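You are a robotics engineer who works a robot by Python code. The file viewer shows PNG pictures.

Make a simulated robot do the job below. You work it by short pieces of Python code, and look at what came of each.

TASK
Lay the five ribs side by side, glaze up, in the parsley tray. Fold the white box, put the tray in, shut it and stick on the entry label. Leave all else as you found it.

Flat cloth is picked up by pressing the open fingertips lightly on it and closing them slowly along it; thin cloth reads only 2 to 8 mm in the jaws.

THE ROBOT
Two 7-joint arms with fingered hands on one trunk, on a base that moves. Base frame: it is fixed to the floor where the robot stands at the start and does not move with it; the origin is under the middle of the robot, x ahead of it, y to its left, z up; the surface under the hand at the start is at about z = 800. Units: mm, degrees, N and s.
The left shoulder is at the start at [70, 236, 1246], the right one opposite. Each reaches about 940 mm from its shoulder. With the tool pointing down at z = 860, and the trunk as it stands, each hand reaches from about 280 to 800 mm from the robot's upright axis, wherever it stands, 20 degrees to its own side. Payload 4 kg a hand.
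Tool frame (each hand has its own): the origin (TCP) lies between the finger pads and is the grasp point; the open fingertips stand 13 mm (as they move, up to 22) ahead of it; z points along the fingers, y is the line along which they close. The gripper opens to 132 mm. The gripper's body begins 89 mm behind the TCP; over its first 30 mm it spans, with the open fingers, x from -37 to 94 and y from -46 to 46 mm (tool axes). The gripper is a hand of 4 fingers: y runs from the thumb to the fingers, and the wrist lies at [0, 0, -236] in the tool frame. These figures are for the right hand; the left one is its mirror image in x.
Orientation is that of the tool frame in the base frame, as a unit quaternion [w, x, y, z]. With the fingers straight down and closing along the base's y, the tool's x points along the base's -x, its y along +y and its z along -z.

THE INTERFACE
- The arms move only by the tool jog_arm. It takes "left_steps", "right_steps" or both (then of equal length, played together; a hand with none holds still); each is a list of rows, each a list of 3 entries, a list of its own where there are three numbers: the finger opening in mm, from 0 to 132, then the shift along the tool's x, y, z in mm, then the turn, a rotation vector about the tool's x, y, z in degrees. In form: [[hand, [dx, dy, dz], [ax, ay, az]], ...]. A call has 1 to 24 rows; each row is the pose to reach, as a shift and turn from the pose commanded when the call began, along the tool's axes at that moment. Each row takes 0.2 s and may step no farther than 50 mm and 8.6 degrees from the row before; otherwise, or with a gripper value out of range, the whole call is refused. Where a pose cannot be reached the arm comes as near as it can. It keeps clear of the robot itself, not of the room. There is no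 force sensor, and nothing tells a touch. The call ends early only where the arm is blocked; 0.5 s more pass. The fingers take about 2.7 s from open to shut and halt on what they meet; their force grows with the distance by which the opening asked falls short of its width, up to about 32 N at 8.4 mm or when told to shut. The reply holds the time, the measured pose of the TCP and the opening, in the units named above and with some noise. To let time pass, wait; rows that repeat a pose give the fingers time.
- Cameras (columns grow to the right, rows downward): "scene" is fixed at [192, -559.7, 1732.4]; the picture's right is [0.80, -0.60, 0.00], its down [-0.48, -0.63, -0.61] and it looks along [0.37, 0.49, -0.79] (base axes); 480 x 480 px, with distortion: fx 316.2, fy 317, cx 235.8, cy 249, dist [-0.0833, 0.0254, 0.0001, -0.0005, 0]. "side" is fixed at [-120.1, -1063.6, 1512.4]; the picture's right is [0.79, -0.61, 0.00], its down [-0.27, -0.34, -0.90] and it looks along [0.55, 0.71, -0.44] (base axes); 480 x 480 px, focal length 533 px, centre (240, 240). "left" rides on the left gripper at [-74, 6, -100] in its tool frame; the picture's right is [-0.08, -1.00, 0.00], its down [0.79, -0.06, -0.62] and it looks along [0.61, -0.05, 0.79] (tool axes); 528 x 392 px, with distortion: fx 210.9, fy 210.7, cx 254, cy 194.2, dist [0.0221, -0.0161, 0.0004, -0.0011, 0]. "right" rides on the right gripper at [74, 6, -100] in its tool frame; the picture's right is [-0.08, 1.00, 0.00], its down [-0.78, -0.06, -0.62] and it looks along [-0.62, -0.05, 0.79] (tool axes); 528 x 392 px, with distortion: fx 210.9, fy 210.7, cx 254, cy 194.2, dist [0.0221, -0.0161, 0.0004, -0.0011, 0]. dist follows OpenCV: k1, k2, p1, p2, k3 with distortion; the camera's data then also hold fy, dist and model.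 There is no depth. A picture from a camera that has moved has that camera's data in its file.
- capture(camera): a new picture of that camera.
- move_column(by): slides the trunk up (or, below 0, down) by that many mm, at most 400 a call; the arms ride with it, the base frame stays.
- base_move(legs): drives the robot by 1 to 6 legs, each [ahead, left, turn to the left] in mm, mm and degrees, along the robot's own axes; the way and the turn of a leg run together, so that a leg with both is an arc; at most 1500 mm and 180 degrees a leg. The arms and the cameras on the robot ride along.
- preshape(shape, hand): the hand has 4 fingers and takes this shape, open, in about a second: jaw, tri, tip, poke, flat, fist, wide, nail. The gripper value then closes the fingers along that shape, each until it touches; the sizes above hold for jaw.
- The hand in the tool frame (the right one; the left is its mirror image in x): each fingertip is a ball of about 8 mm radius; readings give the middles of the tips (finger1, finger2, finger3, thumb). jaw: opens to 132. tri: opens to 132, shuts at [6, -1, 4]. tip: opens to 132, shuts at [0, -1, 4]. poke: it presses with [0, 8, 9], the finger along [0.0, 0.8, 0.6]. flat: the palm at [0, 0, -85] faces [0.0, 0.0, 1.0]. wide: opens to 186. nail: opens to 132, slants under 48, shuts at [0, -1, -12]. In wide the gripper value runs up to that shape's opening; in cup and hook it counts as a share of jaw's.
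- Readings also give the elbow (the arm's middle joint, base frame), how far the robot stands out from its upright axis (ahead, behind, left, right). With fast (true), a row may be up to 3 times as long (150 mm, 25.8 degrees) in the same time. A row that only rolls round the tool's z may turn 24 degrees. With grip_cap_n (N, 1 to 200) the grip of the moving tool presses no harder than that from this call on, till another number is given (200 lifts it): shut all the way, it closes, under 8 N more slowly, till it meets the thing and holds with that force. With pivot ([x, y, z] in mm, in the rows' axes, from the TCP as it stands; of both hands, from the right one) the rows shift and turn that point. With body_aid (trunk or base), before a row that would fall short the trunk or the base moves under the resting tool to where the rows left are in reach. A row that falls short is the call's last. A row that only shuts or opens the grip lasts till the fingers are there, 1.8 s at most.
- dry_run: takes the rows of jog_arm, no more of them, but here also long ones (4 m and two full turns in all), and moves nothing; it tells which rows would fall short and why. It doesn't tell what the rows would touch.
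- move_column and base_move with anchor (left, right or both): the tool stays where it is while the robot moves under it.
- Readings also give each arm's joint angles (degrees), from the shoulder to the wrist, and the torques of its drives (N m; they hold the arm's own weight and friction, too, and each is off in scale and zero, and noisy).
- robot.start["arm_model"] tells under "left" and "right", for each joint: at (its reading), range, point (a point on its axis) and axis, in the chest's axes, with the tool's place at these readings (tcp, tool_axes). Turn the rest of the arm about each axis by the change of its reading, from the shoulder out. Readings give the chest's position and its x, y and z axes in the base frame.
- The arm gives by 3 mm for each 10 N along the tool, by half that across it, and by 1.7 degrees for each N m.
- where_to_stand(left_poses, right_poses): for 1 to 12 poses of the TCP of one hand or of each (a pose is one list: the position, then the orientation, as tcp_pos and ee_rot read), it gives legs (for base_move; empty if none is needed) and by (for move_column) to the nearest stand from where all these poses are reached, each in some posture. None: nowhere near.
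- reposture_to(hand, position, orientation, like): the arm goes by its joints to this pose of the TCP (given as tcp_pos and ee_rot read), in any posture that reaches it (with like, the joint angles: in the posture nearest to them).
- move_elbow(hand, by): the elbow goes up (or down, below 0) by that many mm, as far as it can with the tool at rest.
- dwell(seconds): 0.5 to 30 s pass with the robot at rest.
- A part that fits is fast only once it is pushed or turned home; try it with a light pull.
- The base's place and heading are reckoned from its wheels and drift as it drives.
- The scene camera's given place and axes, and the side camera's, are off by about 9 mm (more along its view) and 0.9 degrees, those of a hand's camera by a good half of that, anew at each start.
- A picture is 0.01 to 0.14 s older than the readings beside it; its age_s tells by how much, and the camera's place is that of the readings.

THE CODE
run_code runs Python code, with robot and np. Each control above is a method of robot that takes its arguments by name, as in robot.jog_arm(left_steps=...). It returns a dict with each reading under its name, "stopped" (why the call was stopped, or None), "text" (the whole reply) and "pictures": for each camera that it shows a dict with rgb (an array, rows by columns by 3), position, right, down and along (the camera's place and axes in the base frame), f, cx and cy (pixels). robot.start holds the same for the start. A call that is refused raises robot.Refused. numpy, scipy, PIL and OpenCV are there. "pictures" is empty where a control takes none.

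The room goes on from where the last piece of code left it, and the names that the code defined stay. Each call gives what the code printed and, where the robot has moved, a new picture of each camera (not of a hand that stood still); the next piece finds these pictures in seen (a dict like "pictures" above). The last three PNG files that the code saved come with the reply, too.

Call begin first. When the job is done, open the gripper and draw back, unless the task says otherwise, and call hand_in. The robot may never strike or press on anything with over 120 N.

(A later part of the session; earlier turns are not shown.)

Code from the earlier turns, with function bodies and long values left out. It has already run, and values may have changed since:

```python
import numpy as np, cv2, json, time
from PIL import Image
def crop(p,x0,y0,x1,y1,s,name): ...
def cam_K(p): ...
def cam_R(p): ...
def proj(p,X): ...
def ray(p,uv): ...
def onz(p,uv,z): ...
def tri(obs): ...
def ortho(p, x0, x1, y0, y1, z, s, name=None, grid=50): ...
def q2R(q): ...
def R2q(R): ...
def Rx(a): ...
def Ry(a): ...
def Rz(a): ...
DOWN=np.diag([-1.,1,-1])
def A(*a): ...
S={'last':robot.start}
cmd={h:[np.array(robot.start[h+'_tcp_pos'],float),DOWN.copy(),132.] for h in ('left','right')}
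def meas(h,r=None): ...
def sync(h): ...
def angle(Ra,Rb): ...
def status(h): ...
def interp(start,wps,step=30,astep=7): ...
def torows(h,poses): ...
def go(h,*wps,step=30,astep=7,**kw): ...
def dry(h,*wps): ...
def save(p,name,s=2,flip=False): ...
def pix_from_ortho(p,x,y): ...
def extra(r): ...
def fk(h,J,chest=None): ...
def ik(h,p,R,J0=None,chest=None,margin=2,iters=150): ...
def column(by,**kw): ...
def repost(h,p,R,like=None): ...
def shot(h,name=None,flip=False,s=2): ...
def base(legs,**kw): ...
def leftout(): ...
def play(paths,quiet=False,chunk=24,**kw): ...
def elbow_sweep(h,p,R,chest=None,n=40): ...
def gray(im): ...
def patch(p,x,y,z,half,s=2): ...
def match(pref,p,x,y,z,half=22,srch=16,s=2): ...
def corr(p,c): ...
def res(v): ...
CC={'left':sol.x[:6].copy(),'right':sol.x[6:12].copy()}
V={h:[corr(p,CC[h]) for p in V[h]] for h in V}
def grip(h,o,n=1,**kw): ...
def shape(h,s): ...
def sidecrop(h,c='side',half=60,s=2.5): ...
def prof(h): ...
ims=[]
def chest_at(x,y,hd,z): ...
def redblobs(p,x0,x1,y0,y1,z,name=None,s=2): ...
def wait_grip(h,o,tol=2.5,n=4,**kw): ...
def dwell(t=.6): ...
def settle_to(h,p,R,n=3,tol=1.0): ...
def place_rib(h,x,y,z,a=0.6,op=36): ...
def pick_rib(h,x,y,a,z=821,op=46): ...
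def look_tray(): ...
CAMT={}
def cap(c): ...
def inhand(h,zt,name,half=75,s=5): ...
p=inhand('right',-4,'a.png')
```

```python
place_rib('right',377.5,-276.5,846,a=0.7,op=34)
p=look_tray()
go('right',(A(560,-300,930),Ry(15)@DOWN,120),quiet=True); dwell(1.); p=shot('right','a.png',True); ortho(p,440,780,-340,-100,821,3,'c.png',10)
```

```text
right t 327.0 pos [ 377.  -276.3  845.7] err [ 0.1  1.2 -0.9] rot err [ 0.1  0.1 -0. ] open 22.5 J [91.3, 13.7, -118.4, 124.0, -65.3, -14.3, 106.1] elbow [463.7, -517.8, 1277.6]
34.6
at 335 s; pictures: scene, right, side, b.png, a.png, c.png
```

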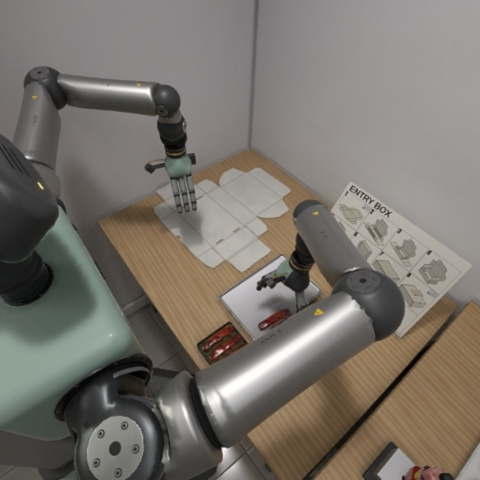

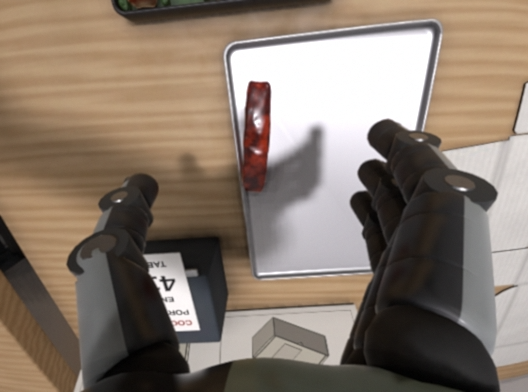

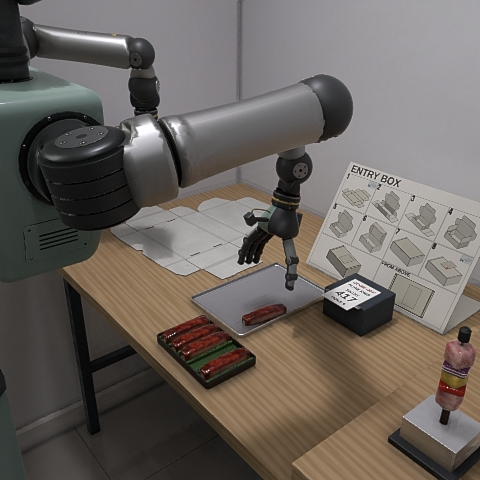

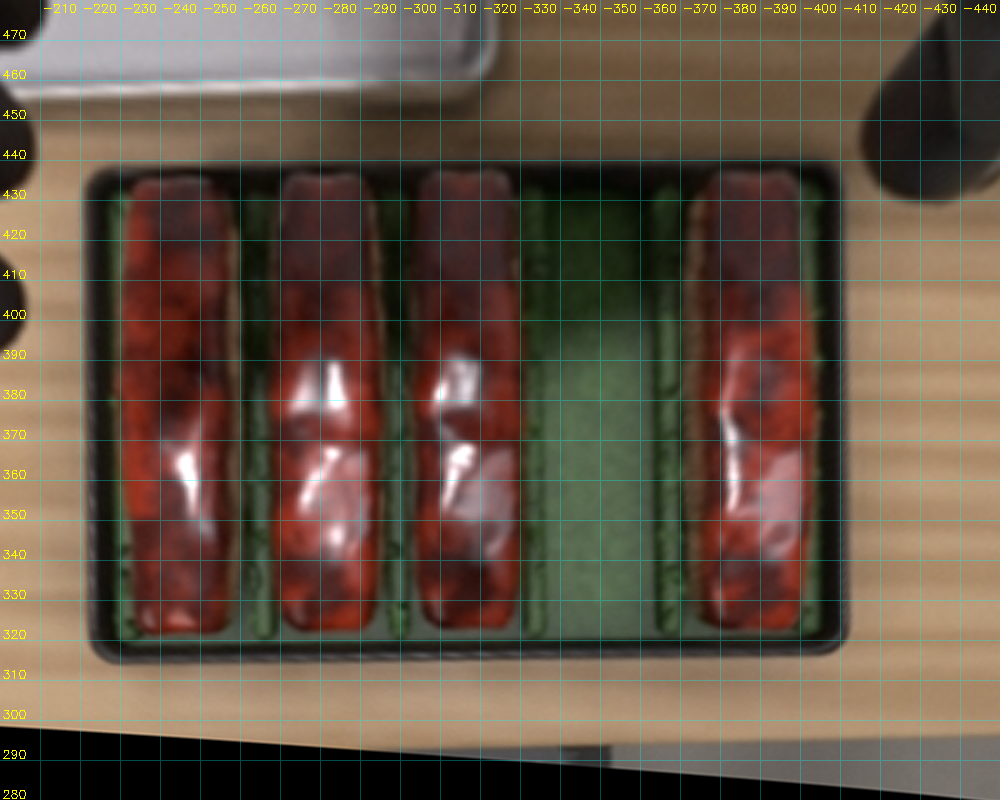

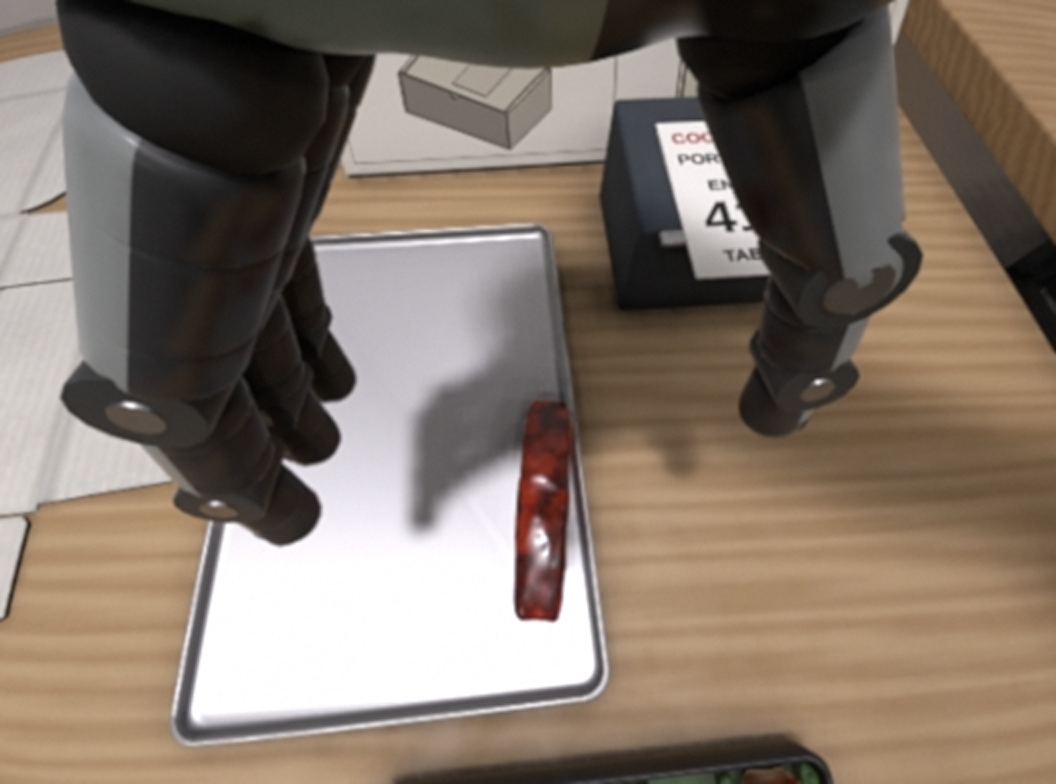

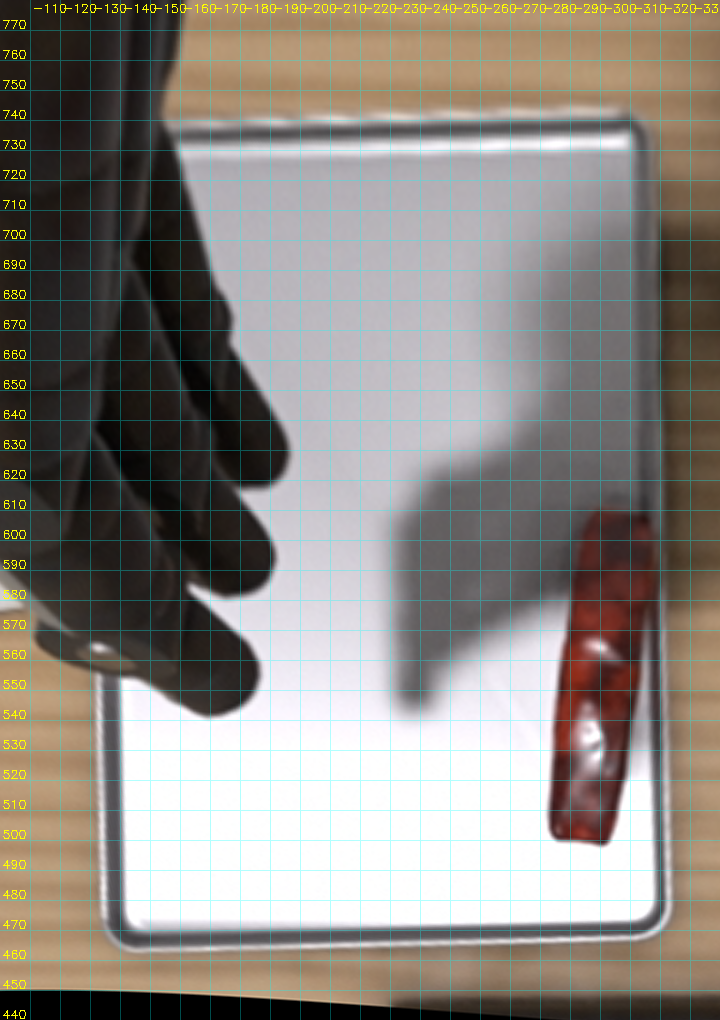

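```python
R=Rz(83.5)@DOWN
go('right',(A(554,-296,910),R,132),quiet=True); wait_grip('right',132); shape('right','tip'); wait_grip('right',126); print(S['last']['right_fingertips'])
go('right',(A(553,-297,845),R),step=15,quiet=True); settle_to('right',A(553,-297,845),R)
go('right',(cmd['right'][0]+A(0,0,-24),R),step=6,quiet=True); settle_to('right',A(553,-297,821),R); status('right'); print(S['last']['right_fingertips'])
r=grip('right',90,5,grip_cap_n=8); print(r['right_opening'],r['right_fingertips'])
shot('right','a.png',True)
```

```text
[[23.4, 98.7, -9.0], [0.3, 69.2, 5.7], [-22.6, 100.4, -9.0], [-0.1, -71.5, 4.4]]
right t 346.7 pos [ 552.4 -297.6  820.9] err [-0.8  0.3 -0.3] rot err [-0.  0.  0.] open 125.3 J [96.3, 11.8, -129.1, 93.5, -51.7, 3.8, -2.6] elbow [466.2, -509.3, 1306.6]
[[22.8, 100.9, -9.1], [0.4, 70.8, 5.0], [-22.9, 99.7, -10.5], [-0.3, -71.7, 3.6]]
108.1 [[23.7, 88.2, 0.5], [0.1, 59.9, 6.3], [-23.2, 86.6, -0.1], [0.7, -63.5, 4.4]]
at 349 s; pictures: scene, right, side, a.png
```

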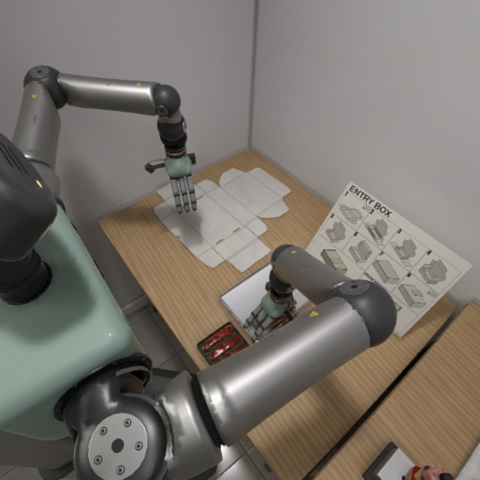

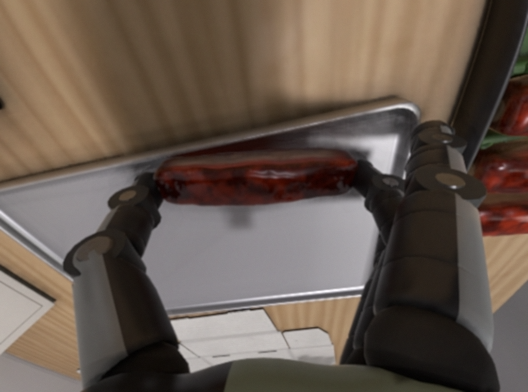

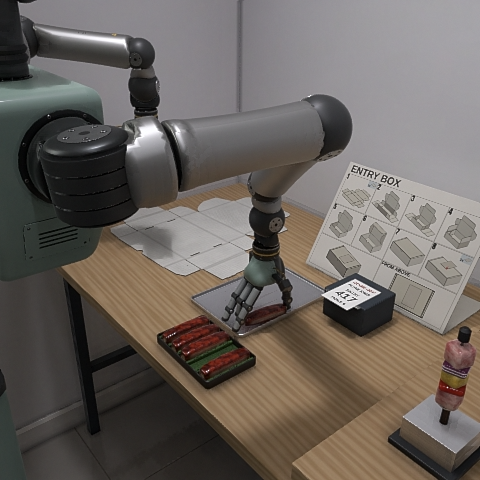

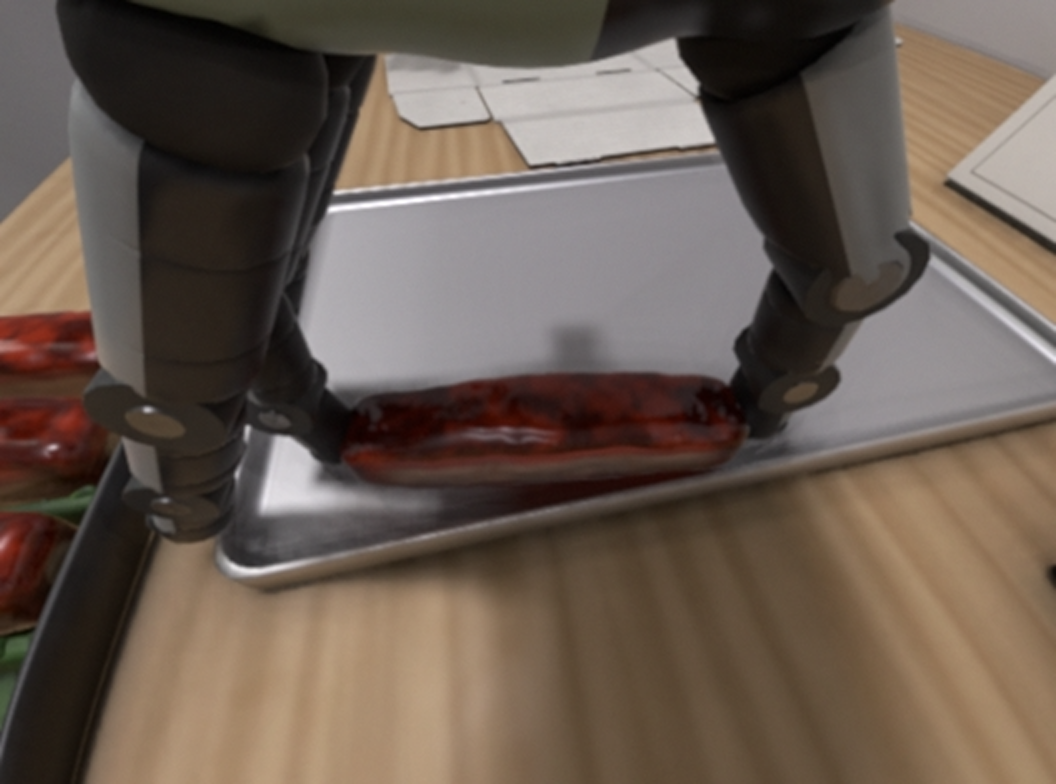

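```python
p0=cmd['right'][0].copy()
go('right',(p0+A(0,0,4),R),(p0+A(15,15,5),R),(p0+A(50,70,5),Rz(90)@DOWN),(p0+A(50,70,0.5),Rz(90)@DOWN),step=8)
wait_grip('right',128)
go('right',(p0+A(50,70,30),None),step=10,quiet=True); go('right',(A(600,-228,930),None),quiet=True)
shape('right','jaw'); 
go('right',(A(610,-228,930),Ry(15)@DOWN,120),quiet=True); dwell(1.); p=shot('right','a.png',True); ortho(p,440,780,-340,-100,821,3,'c.png',10)
```

```text
right t 352.1 pos [ 603.3 -227.3  821.1] err [ 0.1  0.6 -0.6] rot err [ 0.2 -0.1  0. ] open 111.0 J [92.4, -0.2, -126.2, 73.6, -55.1, 11.8, -13.2] elbow [465.6, -437.3, 1286.7]
at 361 s; pictures: scene, right, side, a.png, c.png
```

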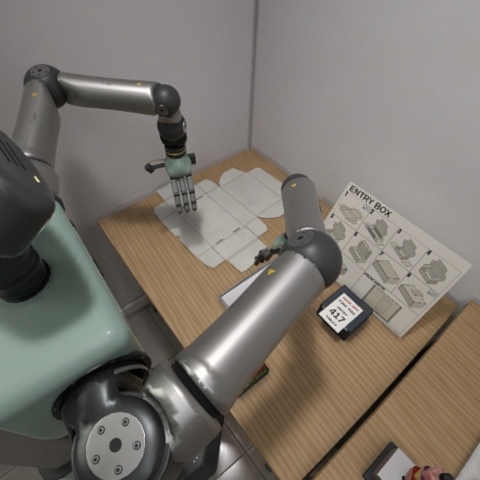

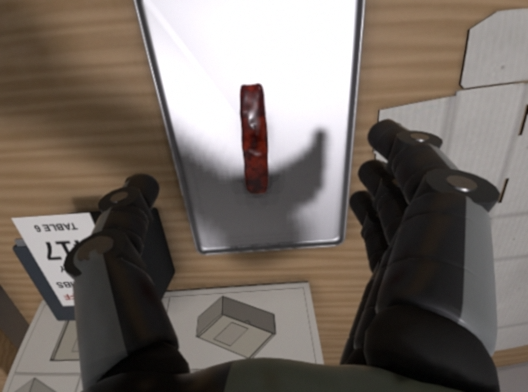

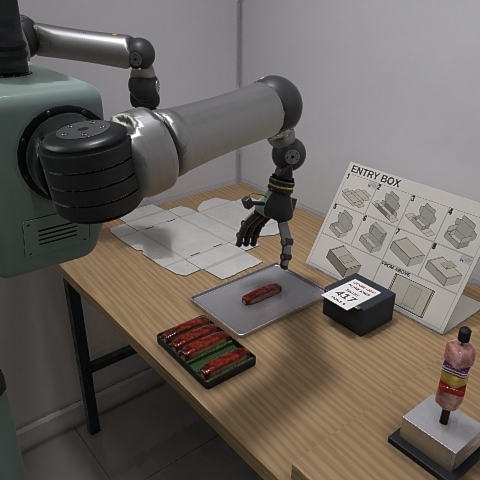

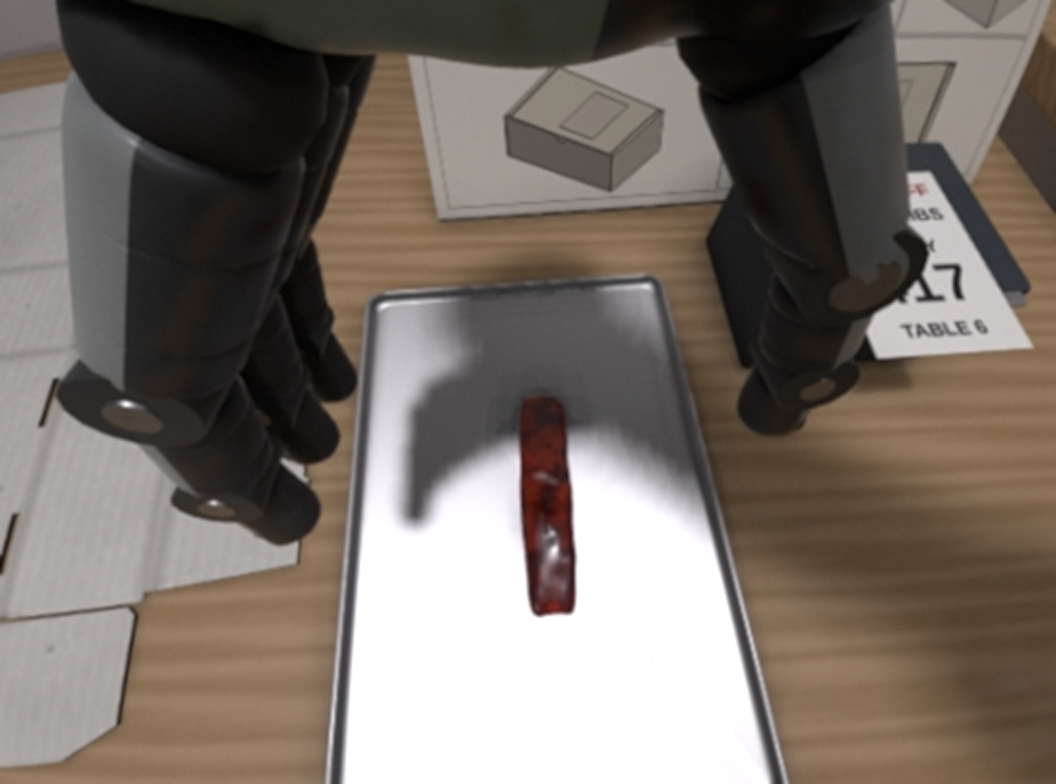

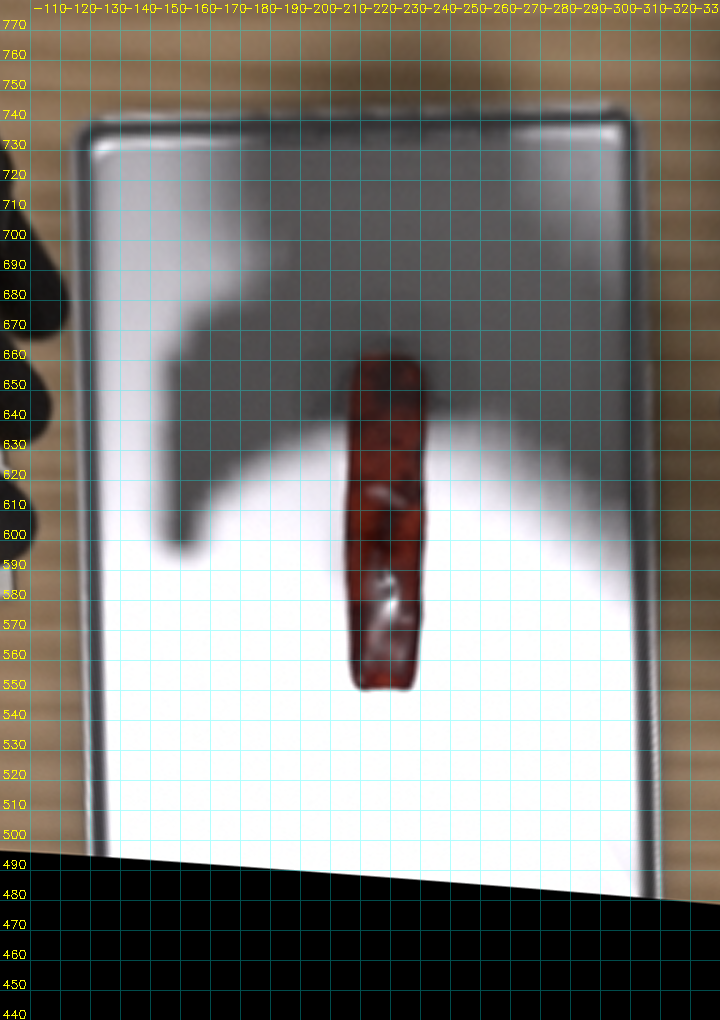

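```python
pick_rib('right',605.5,-228.5,-1,z=820,op=44)
p=inhand('right',-4,'a.png')
```

```text
right t 372.1 pos [ 604.9 -227.7  819.3] err [ 0.7  0.9 -1. ] rot err [-0.  -0.1 -0. ] open 44.0 J [88.2, 1.5, -120.3, 71.0, -60.2, 7.5, 73.1] elbow [468.4, -444.2, 1269.4]
23.3 [[22.8, 19.5, 4.9], [-1.1, 18.7, 4.7], [-22.8, 18.9, 4.9], [-0.4, -20.5, 3.1]]
23.5
at 377 s; pictures: scene, right, side, a.png
```

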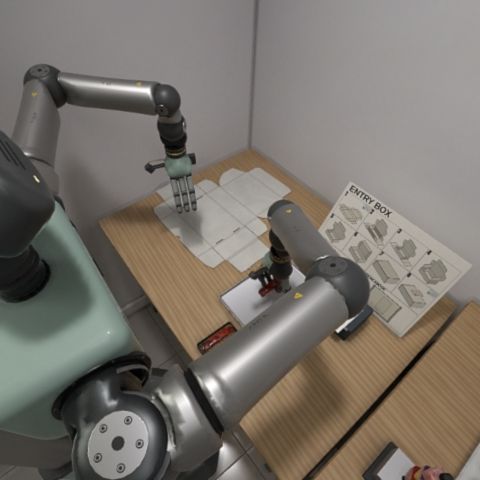

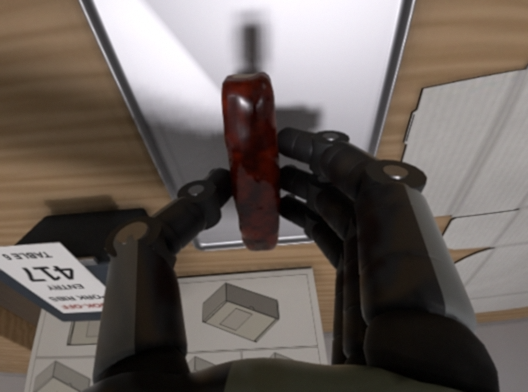

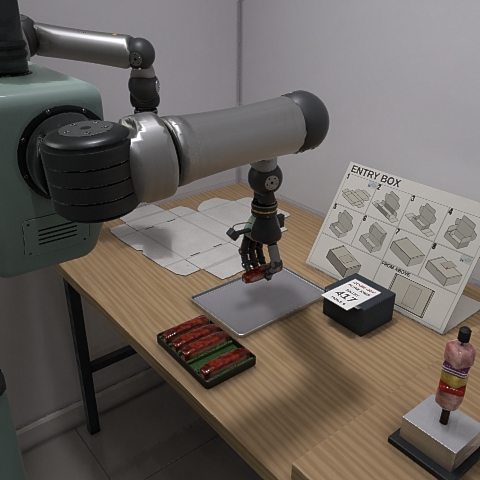

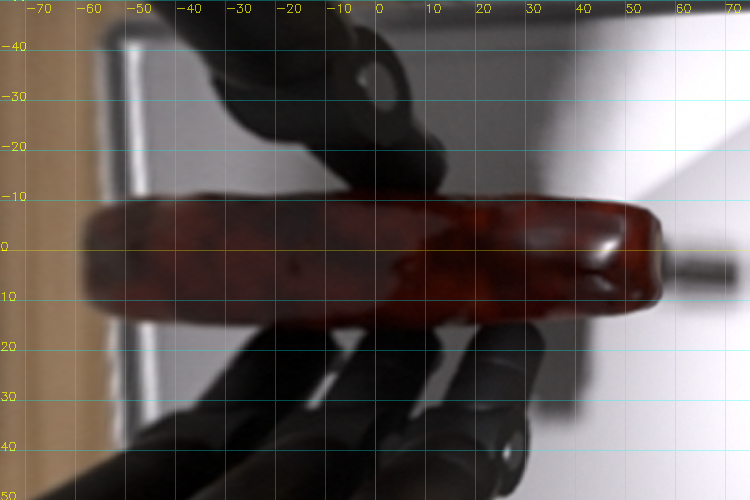

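```python
place_rib('right',378,-351.5,847,a=0.8,op=34)
p=look_tray(); save(p,'a.png',2,True)
```

```text
right t 386.9 pos [ 378.3 -352.8  847.7] err [ 0.8 -0.2 -0.2] rot err [-0.   0.2  0.3] open 23.3 J [91.6, 27.4, -122.0, 129.6, -64.0, -18.1, 96.4] elbow [439.4, -598.6, 1286.8]
33.7
at 393 s; pictures: scene, right, side, b.png, a.png
```

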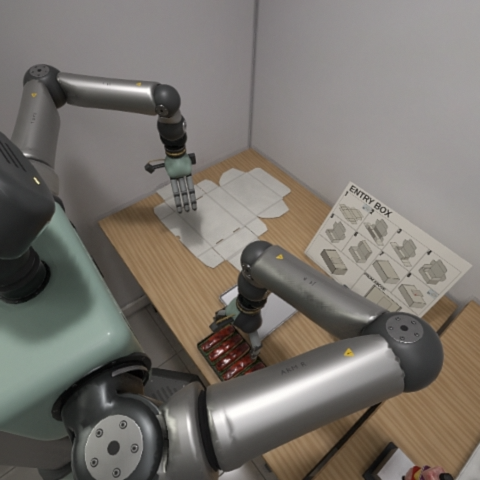

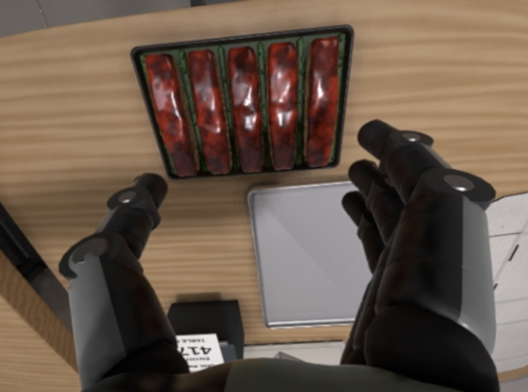

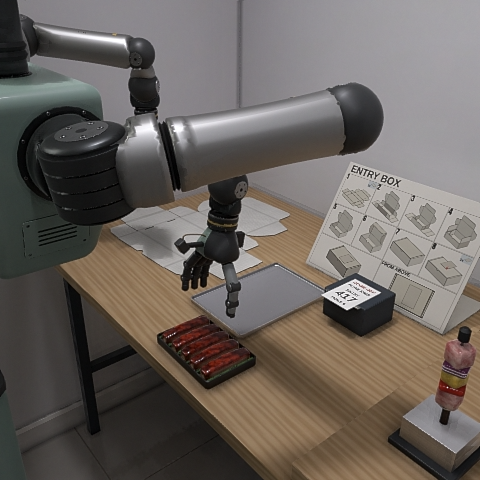

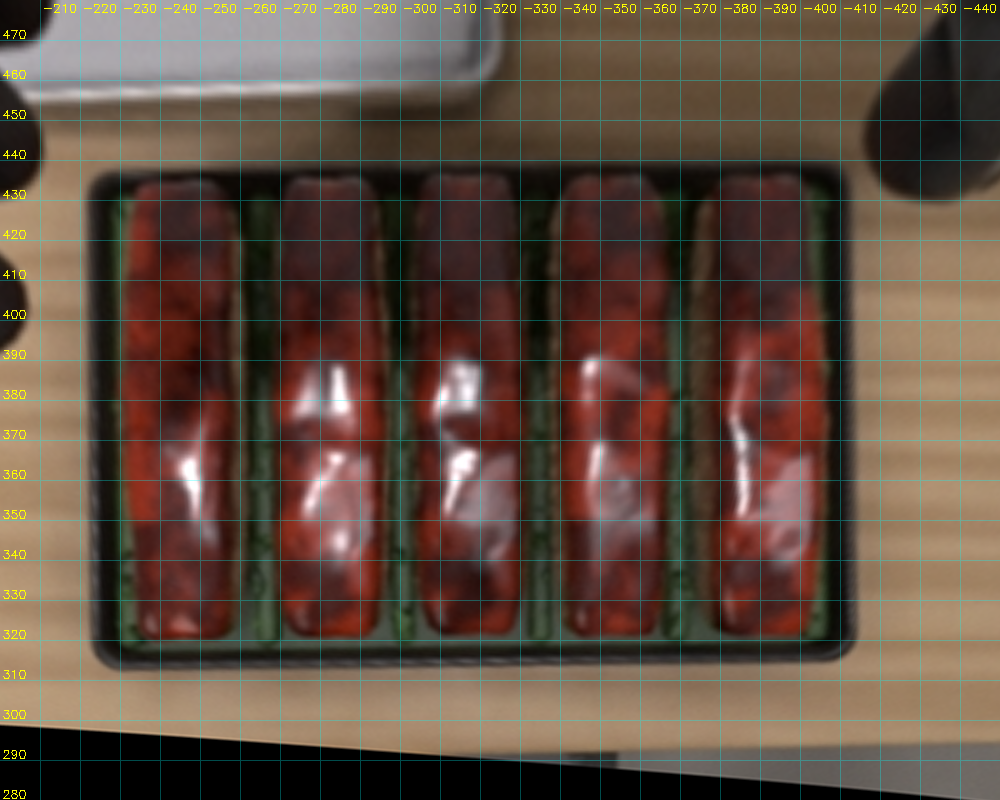

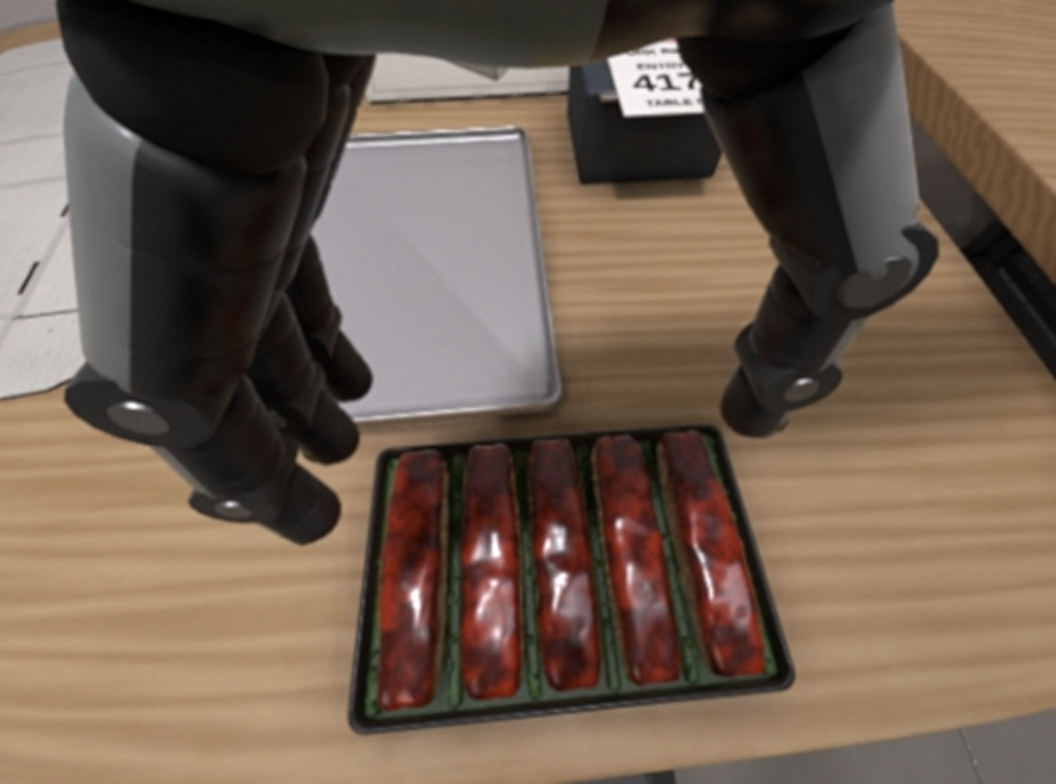

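```python
def planeview(p,o,eu,ev,u0,u1,v0,v1,s,grid=20,name=None,gamma=1):
    # picture: up=+u, left=+v
    us=u1-(np.arange(int((u1-u0)*s))+.5)/s; vs=v1-(np.arange(int((v1-v0)*s))+.5)/s
    U,W=np.meshgrid(us,vs,indexing='ij'); uv=proj(p,o+U[...,None]*eu+W[...,None]*ev).astype(np.float32)
    im=cv2.remap(p['rgb'],uv[...,0],uv[...,1],cv2.INTER_CUBIC)
    if gamma!=1: im=(255*(im/255.)**gamma).astype(np.uint8)
    if grid:
        ov=im.copy()
        for x in np.arange(np.ceil(u0/grid)*grid,u1,grid): r=int((u1-x)*s);cv2.line(ov,(0,r),(im.shape[1],r),(0,255,255),1)
        for y in np.arange(np.ceil(v0/grid)*grid,v1,grid): c=int((v1-y)*s);cv2.line(ov,(c,0),(c,im.shape[0]),(0,255,255),1)
        im=cv2.addWeighted(ov,.22,im,.78,0)
        for x in np.arange(np.ceil(u0/grid)*grid,u1,grid): cv2.putText(im,str(int(x)),(2,int((u1-x)*s)-2),0,.4,(255,255,0),1)
        for y in np.arange(np.ceil(v0/grid)*grid,v1,grid): cv2.putText(im,str(int(y)),(int((v1-y)*s)+2,12),0,.4,(255,255,0),1)
    if name: Image.fromarray(im).save(name)
    return im
o=A(633.4,185.3,801.6); Q=Rz(4.35)
planeview(V['left'][3],o,Q[:,0],Q[:,1],-110,120,-300,60,3.5,name='a.png')
planeview(V['left'][3],o,Q[:,0],Q[:,1],60,400,-220,140,3,name='b.png')
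planeview(V['left'][2],o,Q[:,0],Q[:,1],-180,0,-240,120,3.5,name='c.png')
```

```text
at 393 s; pictures: a.png, b.png, c.png
```

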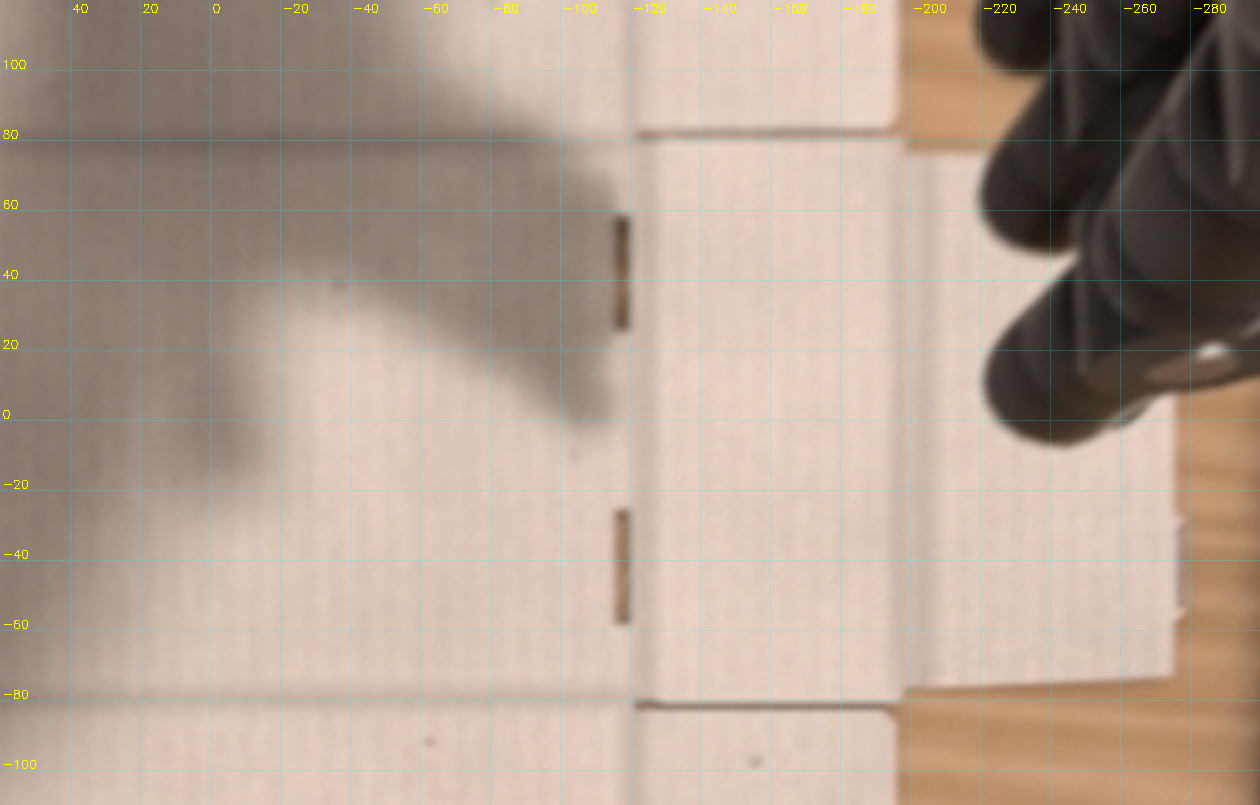

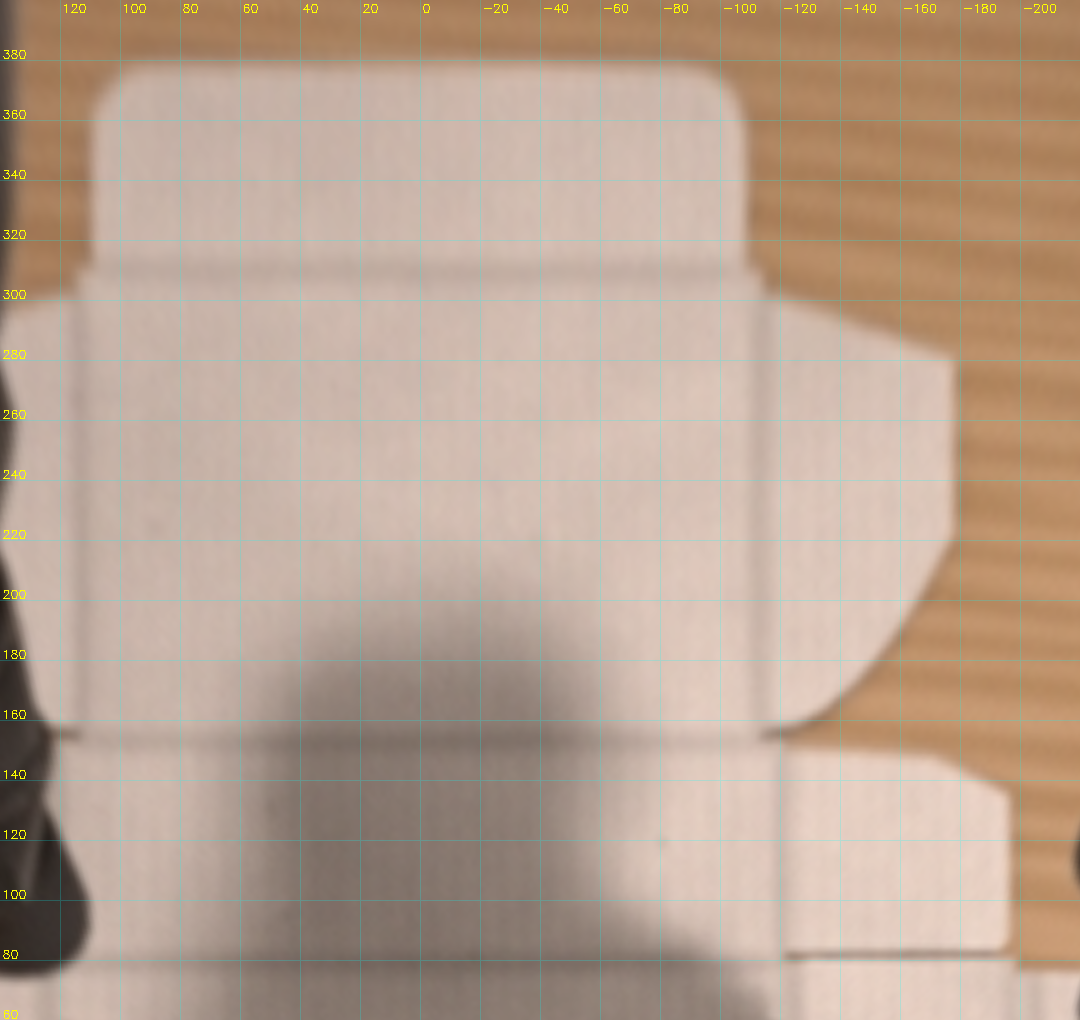

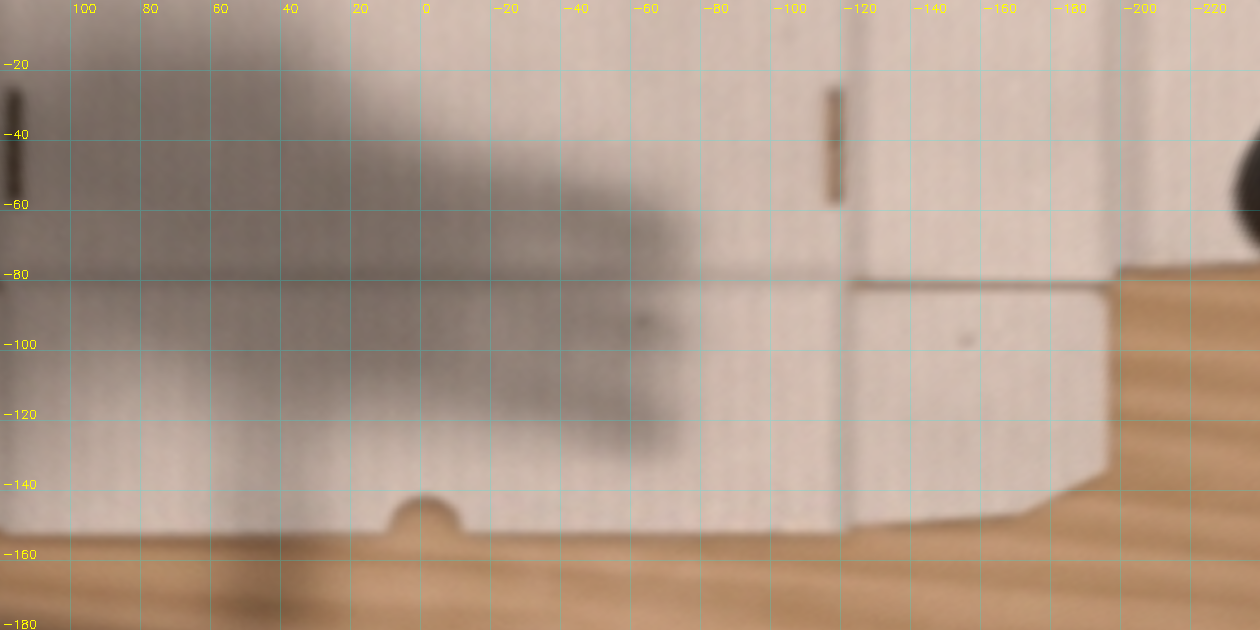

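```python
base([[-80,0,0]])
column(60)
RR=Rz(90)@DOWN
go('right',(A(430,-200,1000),RR,132))
# left camera looks toward -y, a little down
RLk=Rx(-40)@Rz(90)@DOWN
print(RLk@A(.614,-.048,.788),RLk[:,2])
go('left',(A(430,60,1030),RLk,132)); dwell()
shot('left','a.png',True)
```

```text
[] None [-29.9, -230.0, -0.2] [526.0, 288.0, 614.0, 423.0]
[] None [-24.1, -226.1, 1352.7] [-833.0, 107.0]
right t 399.9 pos [ 429.8 -199.2 1002.3] err [-0.2  0.8  2.3] rot err [-0.1  0.2  0. ] open 131.6 J [107.5, 3.0, -117.9, 100.7, -60.6, 12.3, 6.7] elbow [378.4, -452.4, 1444.1]
[ 0.048      -0.97686792 -0.20897143] [ 0.         -0.64278761 -0.76604444]
left t 406.2 pos [ 431.5   58.1 1030.1] err [ 1.5 -1.9  0.1] rot err [-0.  -0.2  0.3] open 131.0 J [108.6, 74.9, -125.5, 107.4, -48.4, 32.7, -52.1] elbow [155.7, 339.7, 1372.9]
at 407 s; pictures: scene, right, left, side, a.png
```

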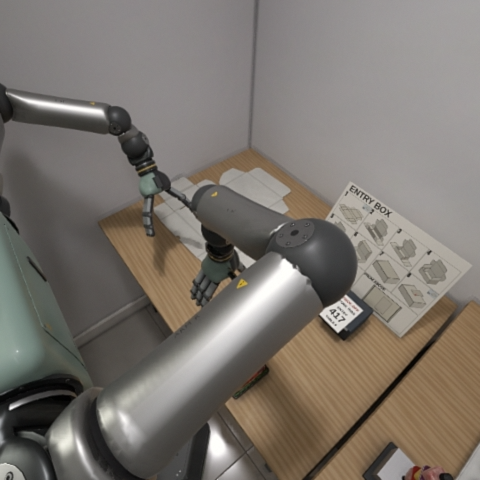

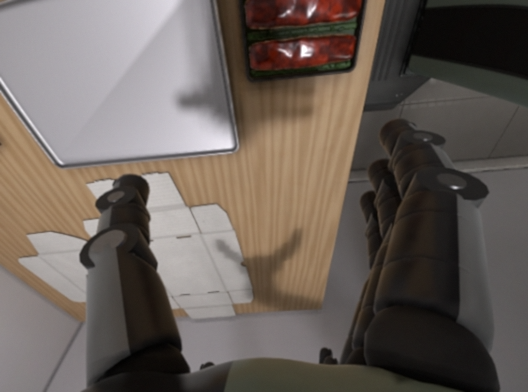

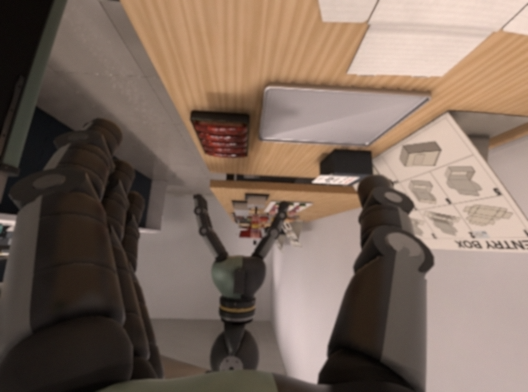

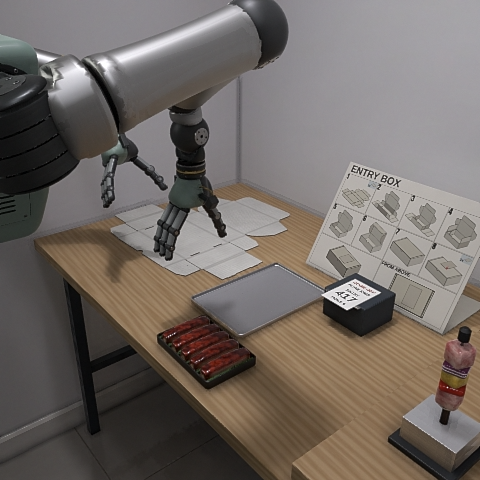

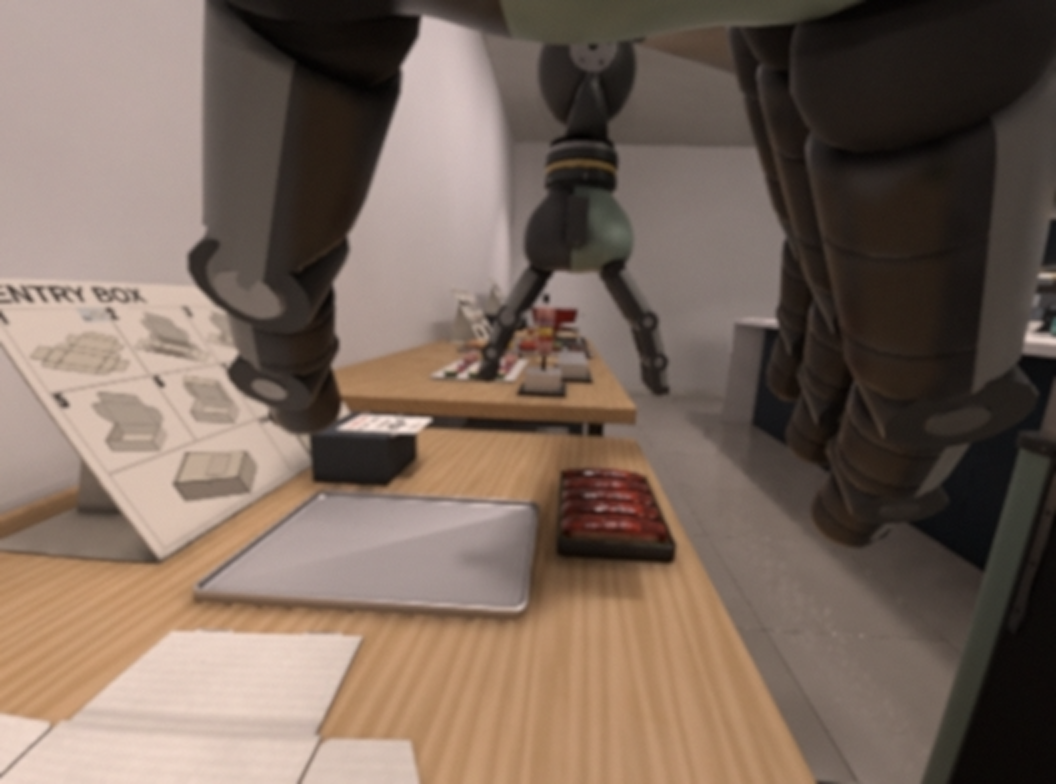

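```python
go('right',(A(435,-15,1070),RR),step=20); dwell()
def prof2(s=4):
    p=cap('left'); c,R=meas('right')
    ys=np.arange(-90,90,1/s); zs=np.arange(-95,25,1/s); Z,Y=np.meshgrid(zs,ys,indexing='ij')
    X=c+Y[...,None]*R[:,1]+Z[...,None]*R[:,2]; uv=proj(p,X).astype(np.float32)
    im=cv2.remap(p['rgb'],uv[...,0],uv[...,1],cv2.INTER_CUBIC); im=(255*(im/255.)**.55).astype(np.uint8); ov=im.copy()
    for y in range(-90,91,10): cv2.line(ov,(int((y+90)*s),0),(int((y+90)*s),999),(0,255,255) if y else (255,0,0),1)
    for z in range(-90,30,10): cv2.line(ov,(0,int((z+95)*s)),(999,int((z+95)*s)),(0,255,255) if z else (255,0,0),1)
    return cv2.addWeighted(ov,.22,im,.78,0)
ims=[]
for o in (120,70,30,4):
    wait_grip('right',o); dwell(); ims.append(prof2()); print(S['last']['right_fingertips'])
Image.fromarray(np.vstack([np.hstack(ims[:2]),np.hstack(ims[2:])])).save('a.png')
wait_grip('right',132); shape('right','nail'); ims=[]
for o in (70,48,30,4):
    wait_grip('right',o); dwell(); ims.append(prof2()); print(S['last']['right_fingertips'])
Image.fromarray(np.vstack([np.hstack(ims[:2]),np.hstack(ims[2:])])).save('b.png')
wait_grip('right',132); shape('right','jaw')
```

```text
NOTE ['right hand out of reach, approached as far as the arm can: row 10 (row 10: joint 2, 5 at its end (1 is at the shoulder); short by 8.0 mm and 0.0 degrees)']
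STOPPED None
right t 409.3 pos [ 433.6  -23.2 1068.8] err [-1.4 -8.2 -1.2] rot err [0.2 0.2 0. ] open 131.6 J [101.7, -23.0, -99.3, 61.5, -82.6, 16.0, -5.3] elbow [345.1, -297.3, 1404.8]
Traceback (most recent call last):
  File "code49", line 2, in <module>
    go('right',(A(435,-15,1070),RR),step=20); dwell()
    ~~^^^^^^^^^^^^^^^^^^^^^^^^^^^^^^^^^^^^^^
  File "code3", line 47, in go
    def go(h,*wps,step=30,astep=7,**kw): return play({h:interp(cmd[h],wps,step,astep)},**kw)
                                                ~~~~^^^^^^^^^^^^^^^^^^^^^^^^^^^^^^^^^^^^^^^^
  File "code11", line 30, in play
    raise RuntimeError('stopped')
RuntimeError: stopped
at 409 s; pictures: scene, right, side
```

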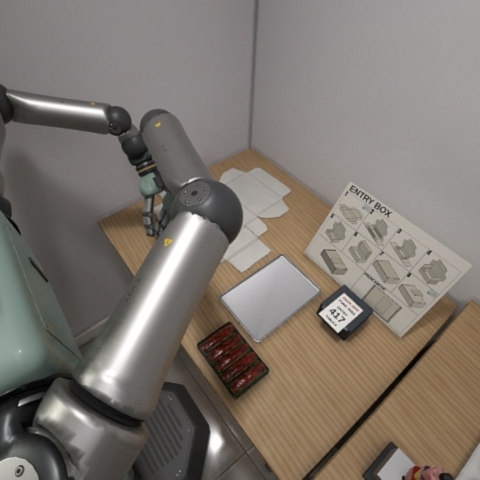

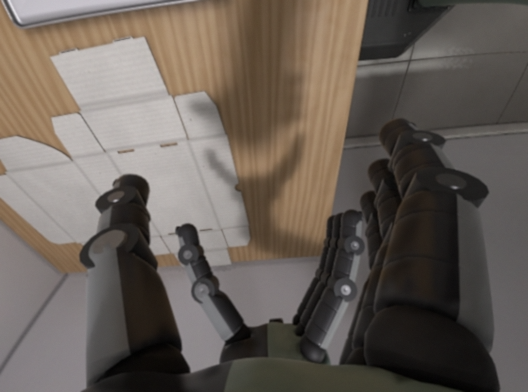

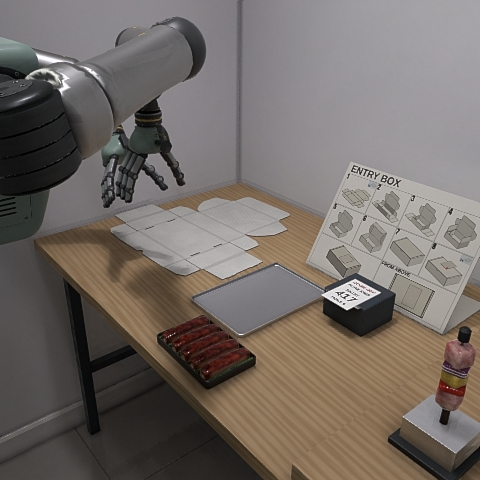

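```python
def prof2(s=4):
    p=cap('left'); c,R=meas('right')
    ys=np.arange(-90,90,1/s); zs=np.arange(-95,25,1/s); Z,Y=np.meshgrid(zs,ys,indexing='ij')
    X=c+Y[...,None]*R[:,1]+Z[...,None]*R[:,2]; uv=proj(p,X).astype(np.float32)
    im=cv2.remap(p['rgb'],uv[...,0],uv[...,1],cv2.INTER_CUBIC); im=(255*(im/255.)**.55).astype(np.uint8); ov=im.copy()
    for y in range(-90,91,10): cv2.line(ov,(int((y+90)*s),0),(int((y+90)*s),999),(0,255,255) if y else (255,0,0),1)
    for z in range(-90,30,10): cv2.line(ov,(0,int((z+95)*s)),(999,int((z+95)*s)),(0,255,255) if z else (255,0,0),1)
    return cv2.addWeighted(ov,.22,im,.78,0)
go('right',(A(435,-30,1062),RR),step=20)
ims=[]
for o in (120,70,30,4):
    wait_grip('right',o); dwell(); ims.append(prof2()); print(S['last']['right_fingertips'])
Image.fromarray(np.vstack([np.hstack(ims[:2]),np.hstack(ims[2:])])).save('a.png')
wait_grip('right',132); shape('right','nail'); ims=[]
for o in (70,48,30,4):
    wait_grip('right',o); dwell(); ims.append(prof2()); print(S['last']['right_fingertips'])
Image.fromarray(np.vstack([np.hstack(ims[:2]),np.hstack(ims[2:])])).save('b.png')
wait_grip('right',132); shape('right','jaw')
```

```text
right t 409.9 pos [ 435.5  -30.4 1061.4] err [ 0.5 -0.4 -0.6] rot err [-0.2 -0.2  0. ] open 131.6 J [101.0, -22.0, -99.7, 63.2, -82.2, 14.9, -4.6] elbow [347.3, -303.7, 1402.9]
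[[23.0, 67.9, 6.2], [-0.2, 68.0, 5.3], [-22.3, 68.3, 4.8], [0.9, -70.1, 3.2]]
[[23.9, 43.2, 4.8], [-0.2, 42.9, 4.7], [-23.7, 43.1, 5.0], [0.2, -44.7, 3.6]]
[[22.9, 23.2, 5.5], [0.2, 22.7, 4.9], [-23.5, 23.5, 4.7], [0.1, -25.1, 3.7]]
[[23.2, 11.1, 5.8], [0.0, 11.7, 5.9], [-22.3, 9.8, 4.9], [0.0, -11.2, 4.5]]
[[22.7, 101.1, -10.7], [0.0, 42.7, 3.2], [-22.9, 99.3, -9.4], [-0.3, -44.9, 2.4]]
[[23.5, 100.3, -9.9], [0.0, 31.7, -10.9], [-22.9, 99.3, -9.4], [0.4, -32.6, -11.6]]
[[23.0, 98.1, -7.9], [-0.6, 23.3, -10.9], [-23.3, 103.2, -12.5], [-0.4, -25.0, -12.6]]
[[23.5, 96.3, -7.2], [-0.8, 10.2, -10.1], [-22.7, 98.5, -8.5], [-0.6, -11.8, -12.4]]
at 437 s; pictures: scene, right, side, a.png, b.png
```

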